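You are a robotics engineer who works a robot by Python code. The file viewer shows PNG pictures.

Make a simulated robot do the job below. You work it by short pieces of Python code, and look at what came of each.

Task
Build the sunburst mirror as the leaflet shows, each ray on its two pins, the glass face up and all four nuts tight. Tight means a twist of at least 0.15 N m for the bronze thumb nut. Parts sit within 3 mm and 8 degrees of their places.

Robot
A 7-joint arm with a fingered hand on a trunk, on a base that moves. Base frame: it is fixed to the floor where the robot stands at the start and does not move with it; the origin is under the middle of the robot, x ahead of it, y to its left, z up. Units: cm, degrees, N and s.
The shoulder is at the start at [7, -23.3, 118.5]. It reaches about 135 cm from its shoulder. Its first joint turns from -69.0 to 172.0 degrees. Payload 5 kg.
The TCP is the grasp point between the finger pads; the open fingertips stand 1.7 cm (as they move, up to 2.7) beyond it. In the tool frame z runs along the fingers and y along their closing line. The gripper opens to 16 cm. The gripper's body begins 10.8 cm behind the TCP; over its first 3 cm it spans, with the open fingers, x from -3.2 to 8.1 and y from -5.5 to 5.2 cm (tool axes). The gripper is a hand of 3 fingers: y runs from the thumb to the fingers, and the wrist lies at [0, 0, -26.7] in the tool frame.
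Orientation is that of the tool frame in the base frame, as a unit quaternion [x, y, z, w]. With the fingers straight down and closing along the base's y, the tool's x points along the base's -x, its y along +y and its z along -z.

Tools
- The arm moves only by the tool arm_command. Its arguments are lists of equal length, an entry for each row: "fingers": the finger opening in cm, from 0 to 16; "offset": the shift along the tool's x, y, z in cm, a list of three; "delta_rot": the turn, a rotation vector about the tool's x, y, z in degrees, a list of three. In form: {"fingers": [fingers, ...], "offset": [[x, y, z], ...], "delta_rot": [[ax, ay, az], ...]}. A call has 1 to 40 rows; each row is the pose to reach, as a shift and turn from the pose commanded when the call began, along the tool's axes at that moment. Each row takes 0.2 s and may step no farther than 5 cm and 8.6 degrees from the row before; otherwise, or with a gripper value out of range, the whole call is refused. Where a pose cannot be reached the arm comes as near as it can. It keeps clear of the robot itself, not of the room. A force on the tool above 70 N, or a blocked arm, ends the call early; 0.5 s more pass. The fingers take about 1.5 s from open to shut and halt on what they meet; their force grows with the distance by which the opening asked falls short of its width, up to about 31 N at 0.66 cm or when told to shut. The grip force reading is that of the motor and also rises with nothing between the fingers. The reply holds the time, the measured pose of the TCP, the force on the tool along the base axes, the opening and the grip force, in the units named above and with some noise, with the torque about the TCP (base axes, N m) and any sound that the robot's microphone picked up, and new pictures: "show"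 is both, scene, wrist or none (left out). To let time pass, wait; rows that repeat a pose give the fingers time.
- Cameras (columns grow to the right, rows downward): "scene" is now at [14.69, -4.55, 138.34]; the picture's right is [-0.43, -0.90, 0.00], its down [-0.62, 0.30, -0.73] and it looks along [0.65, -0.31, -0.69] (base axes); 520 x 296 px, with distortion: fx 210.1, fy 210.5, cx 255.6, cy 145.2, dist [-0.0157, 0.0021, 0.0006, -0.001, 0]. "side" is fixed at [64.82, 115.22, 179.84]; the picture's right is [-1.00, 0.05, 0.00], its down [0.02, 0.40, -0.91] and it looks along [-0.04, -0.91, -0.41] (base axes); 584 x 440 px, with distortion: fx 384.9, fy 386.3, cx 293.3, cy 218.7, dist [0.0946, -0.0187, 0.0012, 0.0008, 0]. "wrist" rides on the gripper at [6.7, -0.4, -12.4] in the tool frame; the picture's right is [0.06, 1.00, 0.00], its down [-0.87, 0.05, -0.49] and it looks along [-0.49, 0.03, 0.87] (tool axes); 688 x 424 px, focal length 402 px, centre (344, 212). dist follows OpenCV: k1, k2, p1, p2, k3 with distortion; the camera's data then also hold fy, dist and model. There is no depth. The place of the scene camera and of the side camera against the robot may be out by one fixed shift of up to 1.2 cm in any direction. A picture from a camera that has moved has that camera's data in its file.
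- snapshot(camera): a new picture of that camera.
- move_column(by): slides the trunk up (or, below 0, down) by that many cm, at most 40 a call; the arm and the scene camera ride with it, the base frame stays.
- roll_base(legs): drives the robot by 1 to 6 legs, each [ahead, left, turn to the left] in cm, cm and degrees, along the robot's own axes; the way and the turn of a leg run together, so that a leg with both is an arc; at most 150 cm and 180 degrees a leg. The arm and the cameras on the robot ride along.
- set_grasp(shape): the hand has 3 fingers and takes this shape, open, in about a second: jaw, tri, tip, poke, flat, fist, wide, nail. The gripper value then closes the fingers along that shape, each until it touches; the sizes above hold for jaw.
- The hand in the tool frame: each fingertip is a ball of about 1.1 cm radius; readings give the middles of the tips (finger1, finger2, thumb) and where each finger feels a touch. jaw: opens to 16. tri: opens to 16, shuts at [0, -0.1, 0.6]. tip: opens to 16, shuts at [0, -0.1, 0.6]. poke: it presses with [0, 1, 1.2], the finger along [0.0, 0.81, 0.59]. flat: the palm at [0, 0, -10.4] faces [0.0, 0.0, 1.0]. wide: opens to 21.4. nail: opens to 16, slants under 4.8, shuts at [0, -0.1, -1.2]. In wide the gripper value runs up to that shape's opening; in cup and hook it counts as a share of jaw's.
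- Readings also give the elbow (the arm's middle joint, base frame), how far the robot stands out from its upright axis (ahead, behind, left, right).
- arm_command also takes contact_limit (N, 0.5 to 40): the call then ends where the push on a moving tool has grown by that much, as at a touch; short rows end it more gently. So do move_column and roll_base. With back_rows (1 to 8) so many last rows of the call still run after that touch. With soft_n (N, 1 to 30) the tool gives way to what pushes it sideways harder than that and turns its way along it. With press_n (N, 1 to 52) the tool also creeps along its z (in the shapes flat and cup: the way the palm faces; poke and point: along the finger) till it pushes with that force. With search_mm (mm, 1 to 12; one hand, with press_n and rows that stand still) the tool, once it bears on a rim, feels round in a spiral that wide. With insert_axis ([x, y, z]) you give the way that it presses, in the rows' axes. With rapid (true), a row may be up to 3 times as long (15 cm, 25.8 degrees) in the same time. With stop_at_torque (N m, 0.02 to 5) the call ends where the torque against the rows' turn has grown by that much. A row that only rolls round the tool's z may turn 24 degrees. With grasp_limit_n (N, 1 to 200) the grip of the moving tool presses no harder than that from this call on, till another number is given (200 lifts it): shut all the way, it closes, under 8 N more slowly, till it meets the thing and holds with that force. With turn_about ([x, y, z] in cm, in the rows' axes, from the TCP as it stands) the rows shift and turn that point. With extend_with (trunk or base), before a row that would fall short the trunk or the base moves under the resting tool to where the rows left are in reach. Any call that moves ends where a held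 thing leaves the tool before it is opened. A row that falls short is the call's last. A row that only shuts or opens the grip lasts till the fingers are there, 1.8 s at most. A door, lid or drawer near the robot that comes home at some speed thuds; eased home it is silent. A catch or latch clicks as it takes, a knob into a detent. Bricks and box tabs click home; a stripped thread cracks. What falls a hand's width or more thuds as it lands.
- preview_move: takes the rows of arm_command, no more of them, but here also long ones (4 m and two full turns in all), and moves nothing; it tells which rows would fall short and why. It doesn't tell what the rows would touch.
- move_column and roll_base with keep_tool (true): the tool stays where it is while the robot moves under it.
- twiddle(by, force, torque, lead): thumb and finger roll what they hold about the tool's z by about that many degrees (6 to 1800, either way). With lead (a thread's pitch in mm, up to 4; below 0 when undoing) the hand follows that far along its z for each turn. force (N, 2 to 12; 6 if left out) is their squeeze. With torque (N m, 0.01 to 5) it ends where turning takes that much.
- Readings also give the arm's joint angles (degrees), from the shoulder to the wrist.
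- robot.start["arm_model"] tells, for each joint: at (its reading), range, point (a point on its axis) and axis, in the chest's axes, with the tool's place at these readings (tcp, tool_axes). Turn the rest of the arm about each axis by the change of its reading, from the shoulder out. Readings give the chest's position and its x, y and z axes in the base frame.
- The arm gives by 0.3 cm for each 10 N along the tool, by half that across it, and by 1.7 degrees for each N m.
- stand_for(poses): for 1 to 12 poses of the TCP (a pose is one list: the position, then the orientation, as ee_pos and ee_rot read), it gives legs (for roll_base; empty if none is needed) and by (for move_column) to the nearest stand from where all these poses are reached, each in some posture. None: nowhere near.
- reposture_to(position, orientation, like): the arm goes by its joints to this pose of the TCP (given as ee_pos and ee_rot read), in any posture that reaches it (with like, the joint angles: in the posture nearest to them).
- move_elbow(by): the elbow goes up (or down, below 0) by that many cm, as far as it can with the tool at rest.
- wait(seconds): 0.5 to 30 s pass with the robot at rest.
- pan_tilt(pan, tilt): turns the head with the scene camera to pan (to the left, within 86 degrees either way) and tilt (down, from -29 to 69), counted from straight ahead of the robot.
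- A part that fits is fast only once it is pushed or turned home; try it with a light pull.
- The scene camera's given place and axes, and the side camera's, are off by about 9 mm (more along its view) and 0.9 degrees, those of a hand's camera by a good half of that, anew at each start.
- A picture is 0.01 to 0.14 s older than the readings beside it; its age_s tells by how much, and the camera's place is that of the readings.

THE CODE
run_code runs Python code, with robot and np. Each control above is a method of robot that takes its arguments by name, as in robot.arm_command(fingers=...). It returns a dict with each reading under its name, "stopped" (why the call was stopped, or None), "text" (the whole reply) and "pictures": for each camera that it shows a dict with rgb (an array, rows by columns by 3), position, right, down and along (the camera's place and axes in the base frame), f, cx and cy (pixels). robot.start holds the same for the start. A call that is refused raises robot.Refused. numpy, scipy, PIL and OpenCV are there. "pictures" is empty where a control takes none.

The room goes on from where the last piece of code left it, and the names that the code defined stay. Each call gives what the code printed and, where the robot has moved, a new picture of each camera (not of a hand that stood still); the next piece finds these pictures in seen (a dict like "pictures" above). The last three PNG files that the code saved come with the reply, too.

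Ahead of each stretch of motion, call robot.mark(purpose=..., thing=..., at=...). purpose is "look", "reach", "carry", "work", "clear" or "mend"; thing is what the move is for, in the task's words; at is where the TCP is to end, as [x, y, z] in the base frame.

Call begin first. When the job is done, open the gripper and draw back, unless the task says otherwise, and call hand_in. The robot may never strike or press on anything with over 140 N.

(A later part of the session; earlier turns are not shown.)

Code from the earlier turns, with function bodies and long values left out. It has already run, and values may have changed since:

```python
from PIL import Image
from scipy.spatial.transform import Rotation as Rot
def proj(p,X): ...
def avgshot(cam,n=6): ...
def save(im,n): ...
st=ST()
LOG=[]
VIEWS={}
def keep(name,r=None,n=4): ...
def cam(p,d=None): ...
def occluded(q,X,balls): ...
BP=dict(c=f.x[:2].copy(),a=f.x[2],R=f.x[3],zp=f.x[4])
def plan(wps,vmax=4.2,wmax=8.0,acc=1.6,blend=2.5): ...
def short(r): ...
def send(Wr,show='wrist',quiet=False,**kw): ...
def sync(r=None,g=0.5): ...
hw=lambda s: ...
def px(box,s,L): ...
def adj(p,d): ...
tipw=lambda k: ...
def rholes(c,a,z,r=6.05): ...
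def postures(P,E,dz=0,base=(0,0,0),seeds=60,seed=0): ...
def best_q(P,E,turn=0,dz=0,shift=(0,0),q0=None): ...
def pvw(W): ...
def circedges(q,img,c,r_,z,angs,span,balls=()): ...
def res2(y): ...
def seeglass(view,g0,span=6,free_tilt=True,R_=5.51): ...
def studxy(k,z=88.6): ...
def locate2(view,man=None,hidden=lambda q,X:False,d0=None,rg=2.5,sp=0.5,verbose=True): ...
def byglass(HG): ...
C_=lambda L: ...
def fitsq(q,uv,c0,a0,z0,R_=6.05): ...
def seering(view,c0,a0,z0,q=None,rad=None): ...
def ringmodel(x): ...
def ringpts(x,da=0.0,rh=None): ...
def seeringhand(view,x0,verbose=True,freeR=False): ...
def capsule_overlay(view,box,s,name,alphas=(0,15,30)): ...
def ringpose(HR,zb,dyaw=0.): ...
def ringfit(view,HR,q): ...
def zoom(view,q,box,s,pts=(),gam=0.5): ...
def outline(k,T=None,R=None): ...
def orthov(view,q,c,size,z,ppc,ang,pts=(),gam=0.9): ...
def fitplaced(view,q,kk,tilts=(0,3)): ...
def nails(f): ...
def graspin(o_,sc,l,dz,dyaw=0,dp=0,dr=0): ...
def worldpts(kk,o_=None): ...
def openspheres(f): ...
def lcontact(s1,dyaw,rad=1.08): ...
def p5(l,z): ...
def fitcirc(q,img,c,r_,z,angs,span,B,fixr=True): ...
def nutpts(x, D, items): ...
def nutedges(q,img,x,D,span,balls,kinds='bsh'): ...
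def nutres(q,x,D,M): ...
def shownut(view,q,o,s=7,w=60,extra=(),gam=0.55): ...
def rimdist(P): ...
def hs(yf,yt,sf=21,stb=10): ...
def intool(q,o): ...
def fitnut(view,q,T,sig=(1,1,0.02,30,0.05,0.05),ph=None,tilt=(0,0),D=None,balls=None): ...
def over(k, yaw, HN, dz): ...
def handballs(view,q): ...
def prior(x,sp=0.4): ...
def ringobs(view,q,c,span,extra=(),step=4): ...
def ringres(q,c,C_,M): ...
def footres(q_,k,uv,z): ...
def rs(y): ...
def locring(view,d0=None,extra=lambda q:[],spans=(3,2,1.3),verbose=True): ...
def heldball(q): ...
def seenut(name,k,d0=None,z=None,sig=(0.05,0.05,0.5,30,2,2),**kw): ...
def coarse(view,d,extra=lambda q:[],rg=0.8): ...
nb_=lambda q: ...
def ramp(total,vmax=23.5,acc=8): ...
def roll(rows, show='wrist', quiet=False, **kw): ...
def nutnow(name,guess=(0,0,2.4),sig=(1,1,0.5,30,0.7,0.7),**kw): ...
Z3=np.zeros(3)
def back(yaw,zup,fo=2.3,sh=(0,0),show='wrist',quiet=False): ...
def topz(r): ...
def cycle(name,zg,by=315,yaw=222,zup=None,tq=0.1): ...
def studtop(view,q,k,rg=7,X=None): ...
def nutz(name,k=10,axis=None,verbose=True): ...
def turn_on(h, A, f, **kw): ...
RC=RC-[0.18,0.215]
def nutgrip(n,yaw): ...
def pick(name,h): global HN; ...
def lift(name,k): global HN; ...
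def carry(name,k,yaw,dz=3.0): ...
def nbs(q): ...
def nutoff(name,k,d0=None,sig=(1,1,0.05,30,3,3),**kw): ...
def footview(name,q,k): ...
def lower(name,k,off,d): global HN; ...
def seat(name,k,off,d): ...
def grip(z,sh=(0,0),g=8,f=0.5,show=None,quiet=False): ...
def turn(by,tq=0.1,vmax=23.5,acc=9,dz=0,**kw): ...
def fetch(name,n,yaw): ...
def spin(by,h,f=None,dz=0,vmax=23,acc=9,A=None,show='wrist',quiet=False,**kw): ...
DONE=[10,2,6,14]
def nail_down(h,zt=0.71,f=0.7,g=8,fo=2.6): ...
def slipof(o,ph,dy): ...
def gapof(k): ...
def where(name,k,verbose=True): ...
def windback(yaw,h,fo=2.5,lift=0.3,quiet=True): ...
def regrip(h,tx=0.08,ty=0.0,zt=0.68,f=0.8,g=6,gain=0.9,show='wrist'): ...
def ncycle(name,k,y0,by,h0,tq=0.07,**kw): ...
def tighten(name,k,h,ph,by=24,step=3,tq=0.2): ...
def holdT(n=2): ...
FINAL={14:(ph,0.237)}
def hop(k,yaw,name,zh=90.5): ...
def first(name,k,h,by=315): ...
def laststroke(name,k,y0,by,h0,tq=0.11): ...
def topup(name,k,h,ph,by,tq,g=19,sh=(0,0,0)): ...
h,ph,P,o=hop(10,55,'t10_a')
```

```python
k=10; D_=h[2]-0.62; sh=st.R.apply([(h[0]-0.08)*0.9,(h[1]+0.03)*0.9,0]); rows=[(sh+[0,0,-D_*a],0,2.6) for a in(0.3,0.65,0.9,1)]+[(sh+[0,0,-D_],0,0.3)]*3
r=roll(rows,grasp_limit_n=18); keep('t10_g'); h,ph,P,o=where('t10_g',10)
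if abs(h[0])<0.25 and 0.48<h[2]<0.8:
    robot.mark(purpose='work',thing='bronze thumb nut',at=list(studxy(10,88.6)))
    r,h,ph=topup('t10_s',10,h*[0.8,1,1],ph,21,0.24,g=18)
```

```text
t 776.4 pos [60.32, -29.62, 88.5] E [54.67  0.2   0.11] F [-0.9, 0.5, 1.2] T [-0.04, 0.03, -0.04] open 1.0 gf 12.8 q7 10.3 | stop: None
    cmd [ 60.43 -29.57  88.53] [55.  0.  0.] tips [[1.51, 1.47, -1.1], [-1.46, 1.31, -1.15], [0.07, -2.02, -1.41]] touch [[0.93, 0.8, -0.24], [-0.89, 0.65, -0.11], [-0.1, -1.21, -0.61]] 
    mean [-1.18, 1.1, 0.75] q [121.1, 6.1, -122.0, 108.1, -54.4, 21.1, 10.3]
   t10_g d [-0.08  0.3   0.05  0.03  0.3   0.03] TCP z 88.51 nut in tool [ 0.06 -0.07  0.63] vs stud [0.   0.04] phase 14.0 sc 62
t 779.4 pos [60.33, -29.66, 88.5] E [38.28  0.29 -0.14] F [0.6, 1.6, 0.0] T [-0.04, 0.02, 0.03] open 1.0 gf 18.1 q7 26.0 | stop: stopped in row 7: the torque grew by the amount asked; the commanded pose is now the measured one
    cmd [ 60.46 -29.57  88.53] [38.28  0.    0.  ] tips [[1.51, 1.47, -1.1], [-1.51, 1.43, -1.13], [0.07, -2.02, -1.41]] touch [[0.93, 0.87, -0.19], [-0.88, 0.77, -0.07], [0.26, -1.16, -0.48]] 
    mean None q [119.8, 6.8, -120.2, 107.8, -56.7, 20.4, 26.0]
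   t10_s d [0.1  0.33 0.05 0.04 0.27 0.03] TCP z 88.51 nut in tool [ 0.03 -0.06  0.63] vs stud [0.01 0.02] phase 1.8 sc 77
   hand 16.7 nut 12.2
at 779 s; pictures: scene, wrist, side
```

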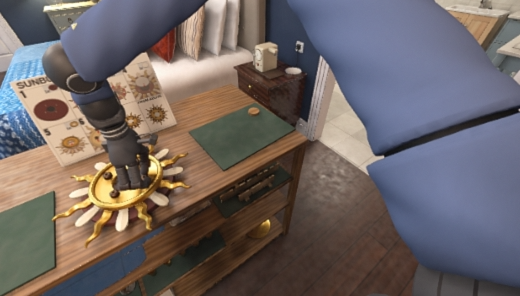

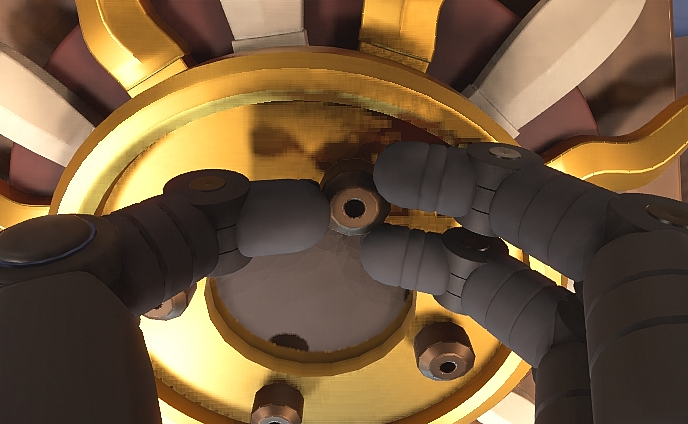

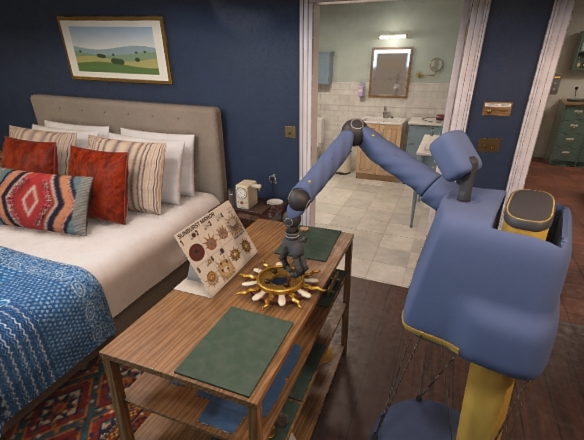

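```python
r,h,ph=topup('t10_t',10,h*[0.8,1,1],ph,12,0.34,g=18); Tq=holdT(1)
```

```text
t 781.4 pos [60.36, -29.57, 88.58] E [26.6   0.19 -0.31] F [-2.4, -1.9, 0.3] T [-0.05, -0.08, 0.31] open 1.01 gf 18.6 q7 37.2 | stop: None
    cmd [ 60.34 -29.66  88.5 ] [26.28  0.26 -0.2 ] tips [[1.48, 1.42, -1.07], [-1.51, 1.55, -1.14], [0.07, -2.02, -1.41]] touch [[0.86, 0.72, -0.18], [-0.88, 0.76, -0.08], [0.22, -1.23, -0.37]] 
    mean None q [118.6, 7.5, -118.7, 107.8, -58.8, 19.5, 37.2]
   t10_t d [ 0.03  0.29  0.05 -0.05  0.14 -0.04] TCP z 88.52 nut in tool [-0.04 -0.05  0.64] vs stud [0.01 0.01] phase 24.1 sc 67
   hand 12.0 nut 7.8 
   held torque [0.31, 0.24] mean 0.275 F [-2.01, -2.46, -0.21]
at 782 s; pictures: scene, wrist, side
```

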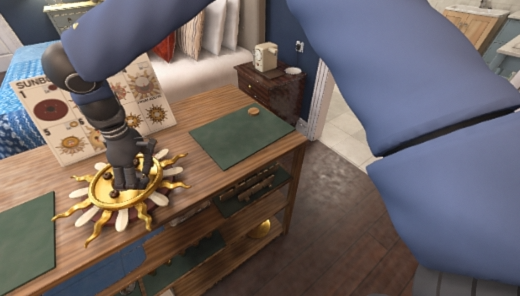

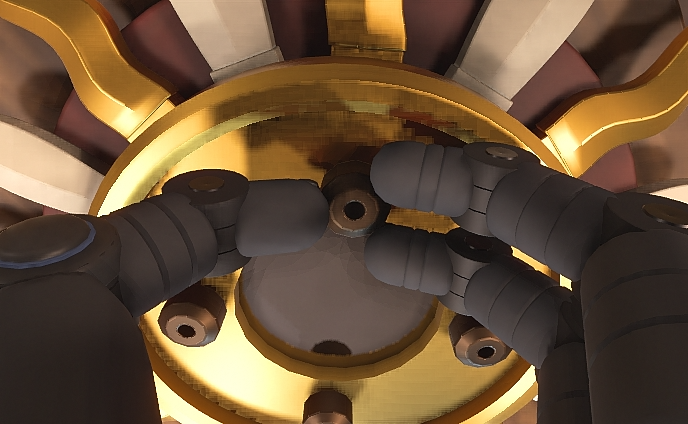

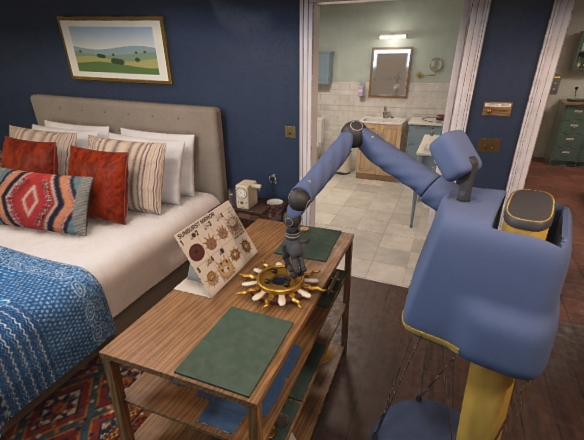

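```python
FINAL[10]=(ph,0.31)
robot.mark(purpose='clear',thing='bronze thumb nut',at=[53,-31,107])
r=roll([(Z3,0,2.7)],show=None,quiet=True)
x,y,z=st.p; e=st.e.copy()
W=plan([[x,y,z+5,e[0],0,0,3.2],[x-3,y-0.7,100,18,0,0,9],[53,-31,107,12,0,0,15]],acc=0.9,blend=[2,3])
if pvw(W):
    r=send(W); r=robot.wait(seconds=1.0); st.last=r; short(r); v=keep('final',n=6); save(zoom(v,None,(0,0,688,424),2,gam=0.8),'a.png')
```

```text
preview: every row is in reach
t 785.7 pos [53.16, -30.91, 107.16] E [12.06  0.32  0.26] F [-0.7, 0.1, 0.5] T [-0.02, -0.03, -0.01] open 13.34 gf 0.0 q7 51.3 | stop: None
    cmd [ 53. -31. 107.] [12.  0.  0.] tips [[1.44, 8.13, 0.64], [-1.5, 8.22, 0.68], [0.09, -8.36, 0.51]] touch None 
t 786.9 pos [53.19, -30.92, 107.1] E [12.06  0.32  0.26] F [-0.4, 0.7, -0.3] T [0.01, 0.01, -0.01] open 15.17 gf 0.0 q7 51.3 | stop: None
    cmd [ 53. -31. 107.] [12.  0.  0.] tips [[1.52, 8.6, 0.68], [-1.48, 8.64, 0.65], [0.02, -8.7, 0.53]] touch None
at 787 s; pictures: scene, wrist, side, a.png
```

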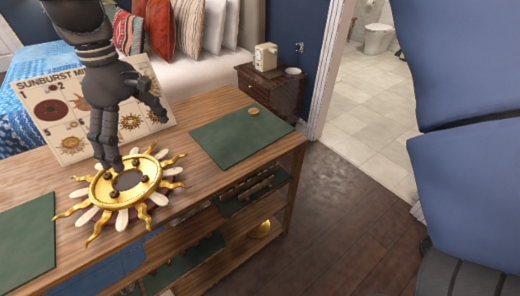

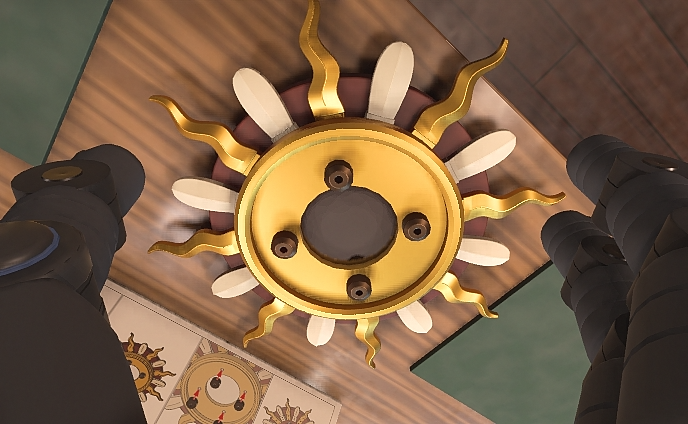

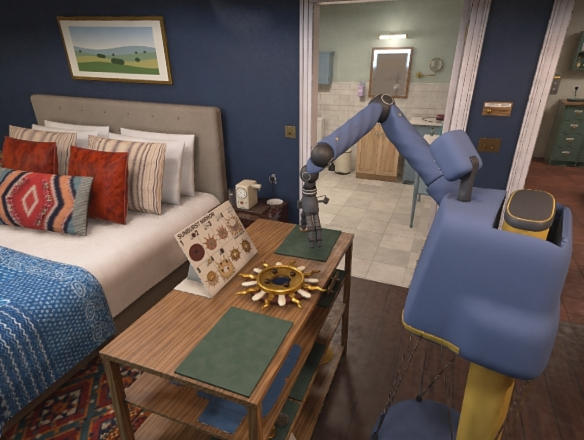

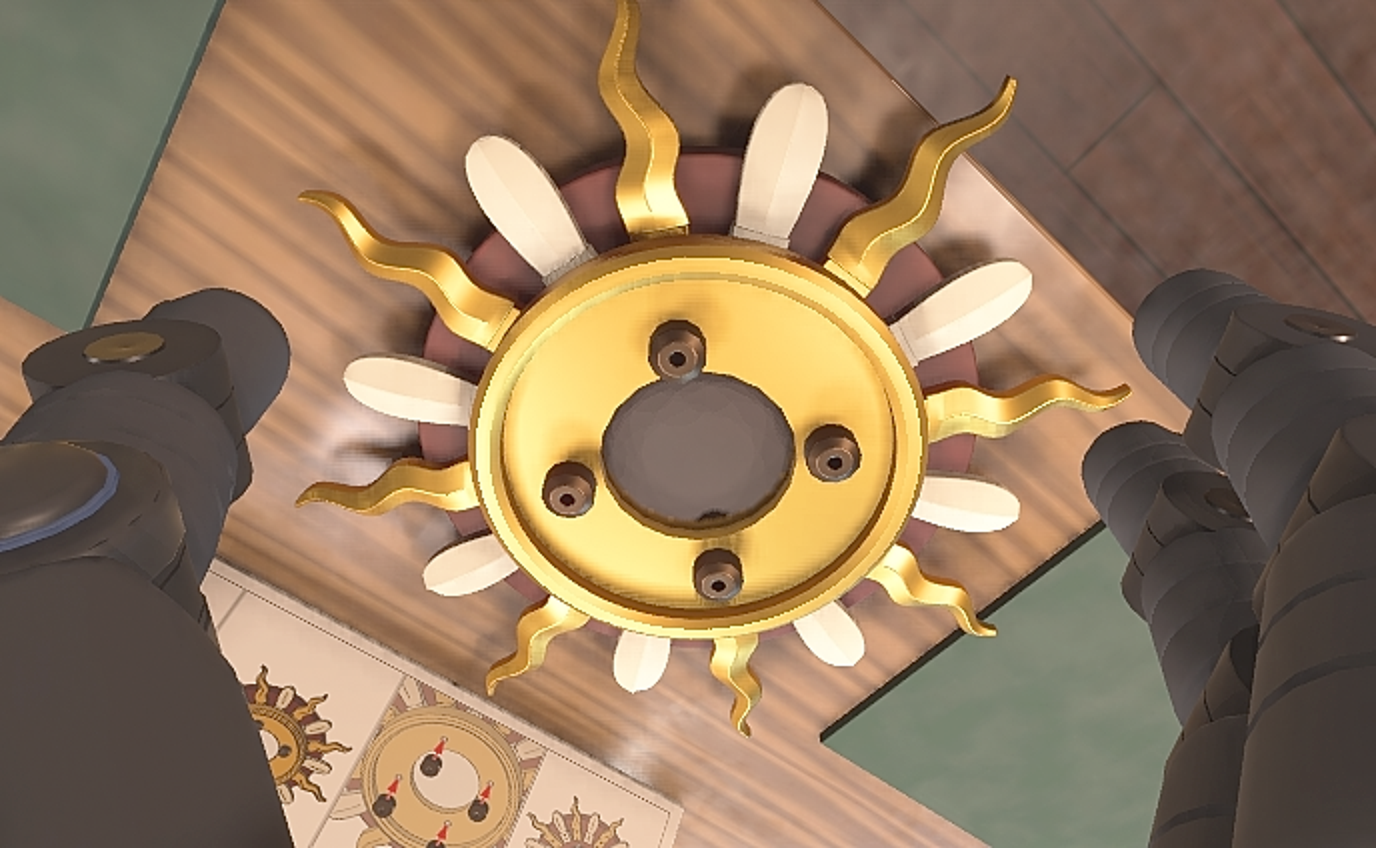

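```python
v=VIEWS['final']; nb=lambda q:[(studxy(k_,88.7),1.75) for k_ in DONE]; d0=coarse(v,np.zeros(6),nb,rg=0.48); d,q=locring(v,d0,nb,spans=(2,1.3,1.2))
XY=[]
for k in(2,6,10,14):
    o=fitnut(v,q,studxy(k,87.88),sig=(1,1,0.01,30,0.5,0.5),balls=[]); XY.append(o['x'][:2]); print(k,'vs stud',(o['x'][:2]-studxy(k)[:2]).round(2),'phase %.1f'%(o['x'][3]%30),'at tightening %.1f'%(FINAL[k][0]%30))
cs=np.mean(XY,0); print('ring centre minus nut square centre',(BP['c']+RC-cs).round(2))
pts=np.vstack([outline(k) for k in range(16)]); pts=pts[np.linalg.norm(pts[:,:2]-BP['c'],axis=1)>11.2]
save(zoom(v,q,(135,0,580,380),3.2,pts=pts,gam=0.8),'a.png')
# nut corners in the closer pictures taken after each was tightened
for nm in('t6_a','t6_4s','t2_a','t2_3s','t10_a'):
    vv=VIEWS[nm]; qq=cam(vv,vv['d']); out=[]
    for k in(14,6,2):
        if nm.startswith('t6') and k!=14 or nm.startswith('t2') and k==2: continue
        u=proj(qq,studxy(k,88.8))[0]
        if not(30<u[0]<658 and 30<u[1]<405) or occluded(qq,studxy(k,89),handballs(vv,qq)): continue
        o=fitnut(vv,qq,studxy(k,87.88),sig=(1,1,0.01,30,0.5,0.5),balls=handballs(vv,qq)); out.append('%d: %.1f'%(k,o['x'][3]%30))
    print(nm,out)
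s0=robot.start['pictures']['side']['rgb']; s1=avgshot('side',4)['rgb']; save(np.hstack([np.array(Image.fromarray(a[190:400,100:370]).resize((675,525),Image.LANCZOS)) for a in(s0,s1)]),'b.png')
print([x.get('sound') for x in LOG if x.get('sound')])
```

```text
locring [0.04 0.32 0.11 0.02 0.25 0.07] 343 med 0.15 inl 317
2 vs stud [-0.    0.02] phase 15.2 at tightening 12.9
6 vs stud [-0.01  0.03] phase 25.0 at tightening 26.1
10 vs stud [-0.    0.01] phase 2.3 at tightening 24.1
14 vs stud [ 0. -0.] phase 16.1 at tightening 21.4
ring centre minus nut square centre [-0.11 -0.06]
t6_a []
t6_4s []
t2_a ['14: 17.8']
t2_3s ['14: 21.2', '6: 28.0']
t10_a ['6: 25.9', '2: 14.4']
[]
at 787 s; pictures: a.png, b.png
```

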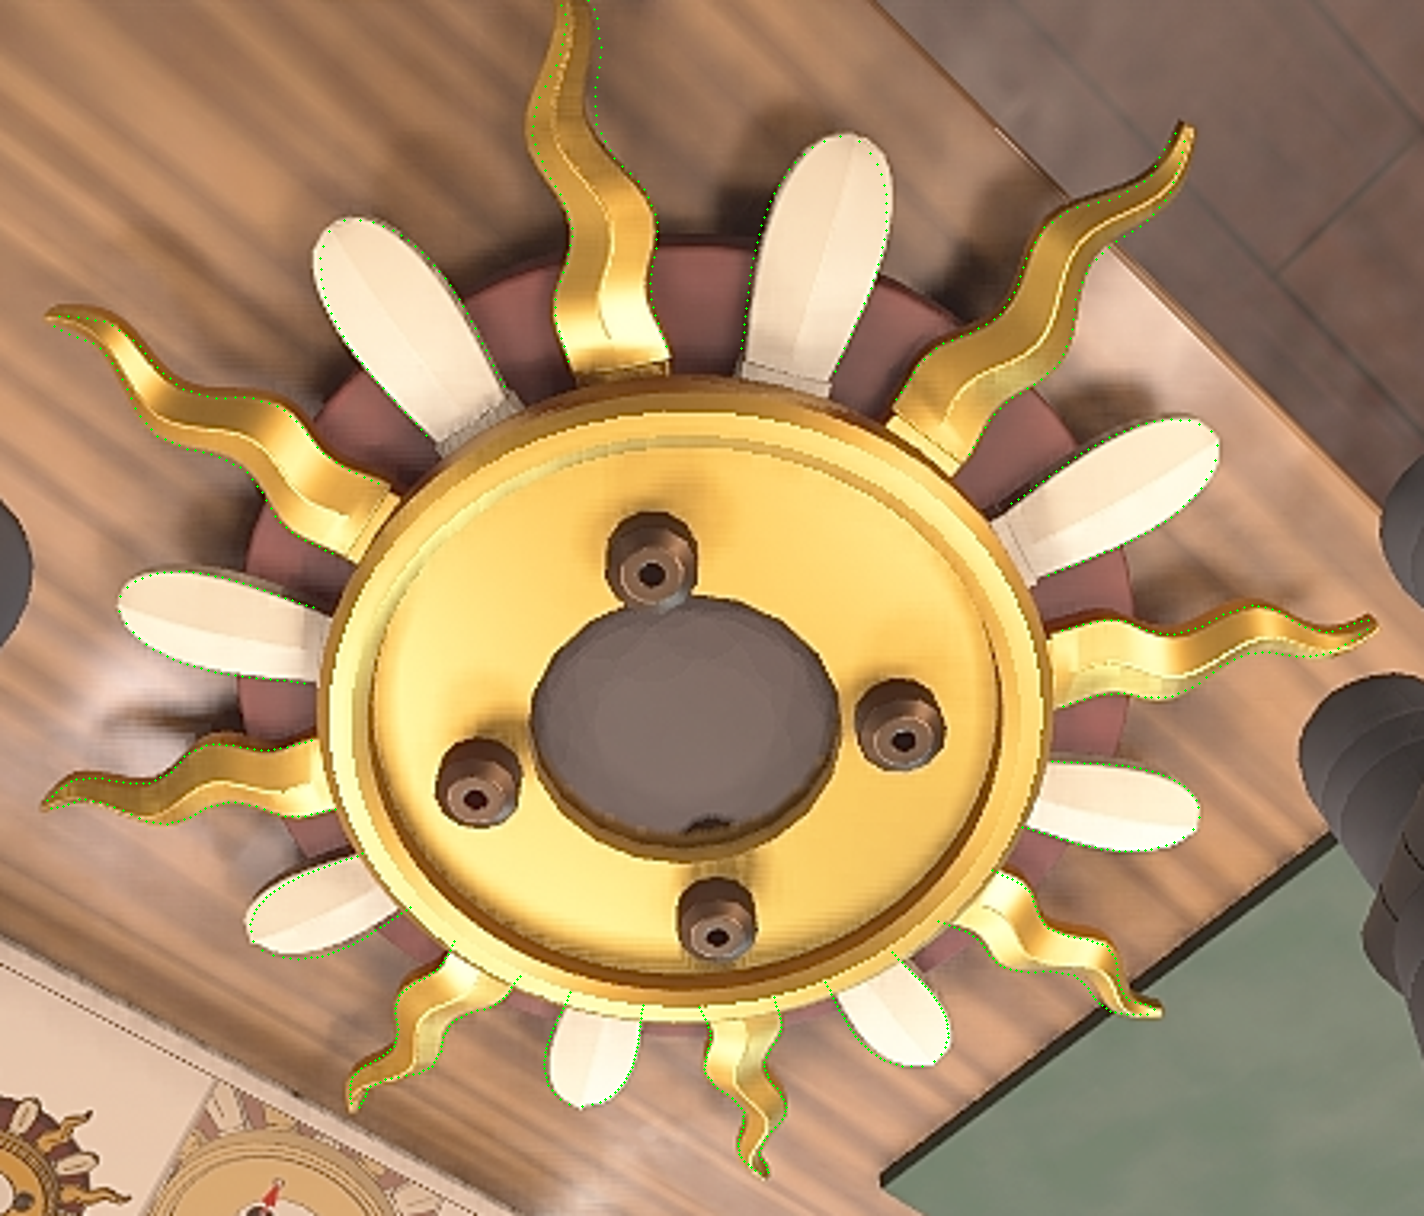

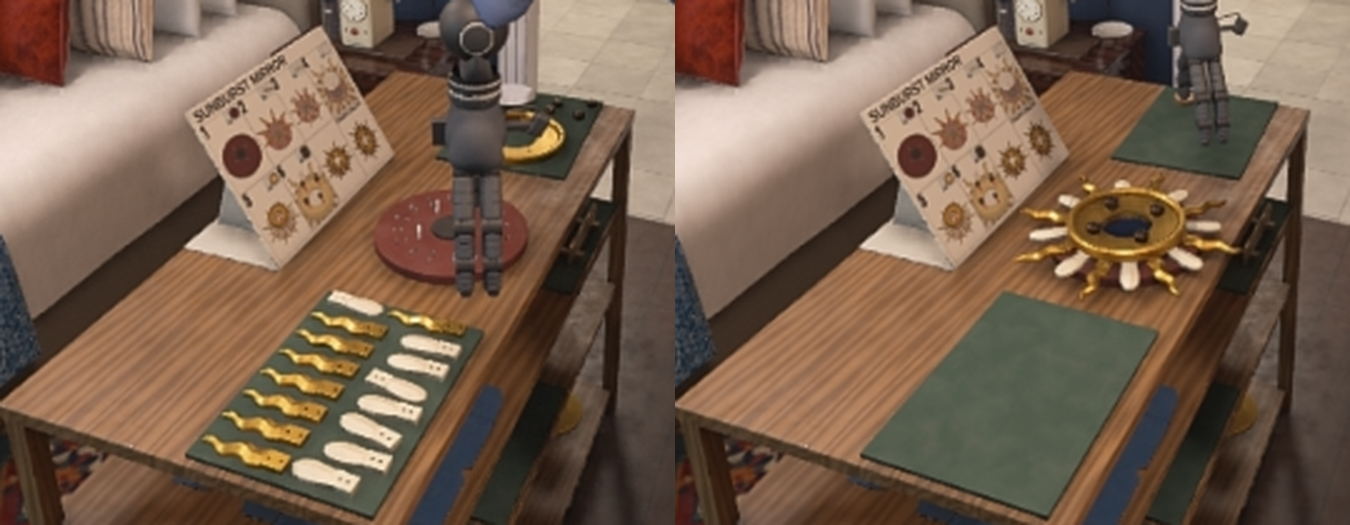

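Request:
hand_in()

```text
Handed in.
```

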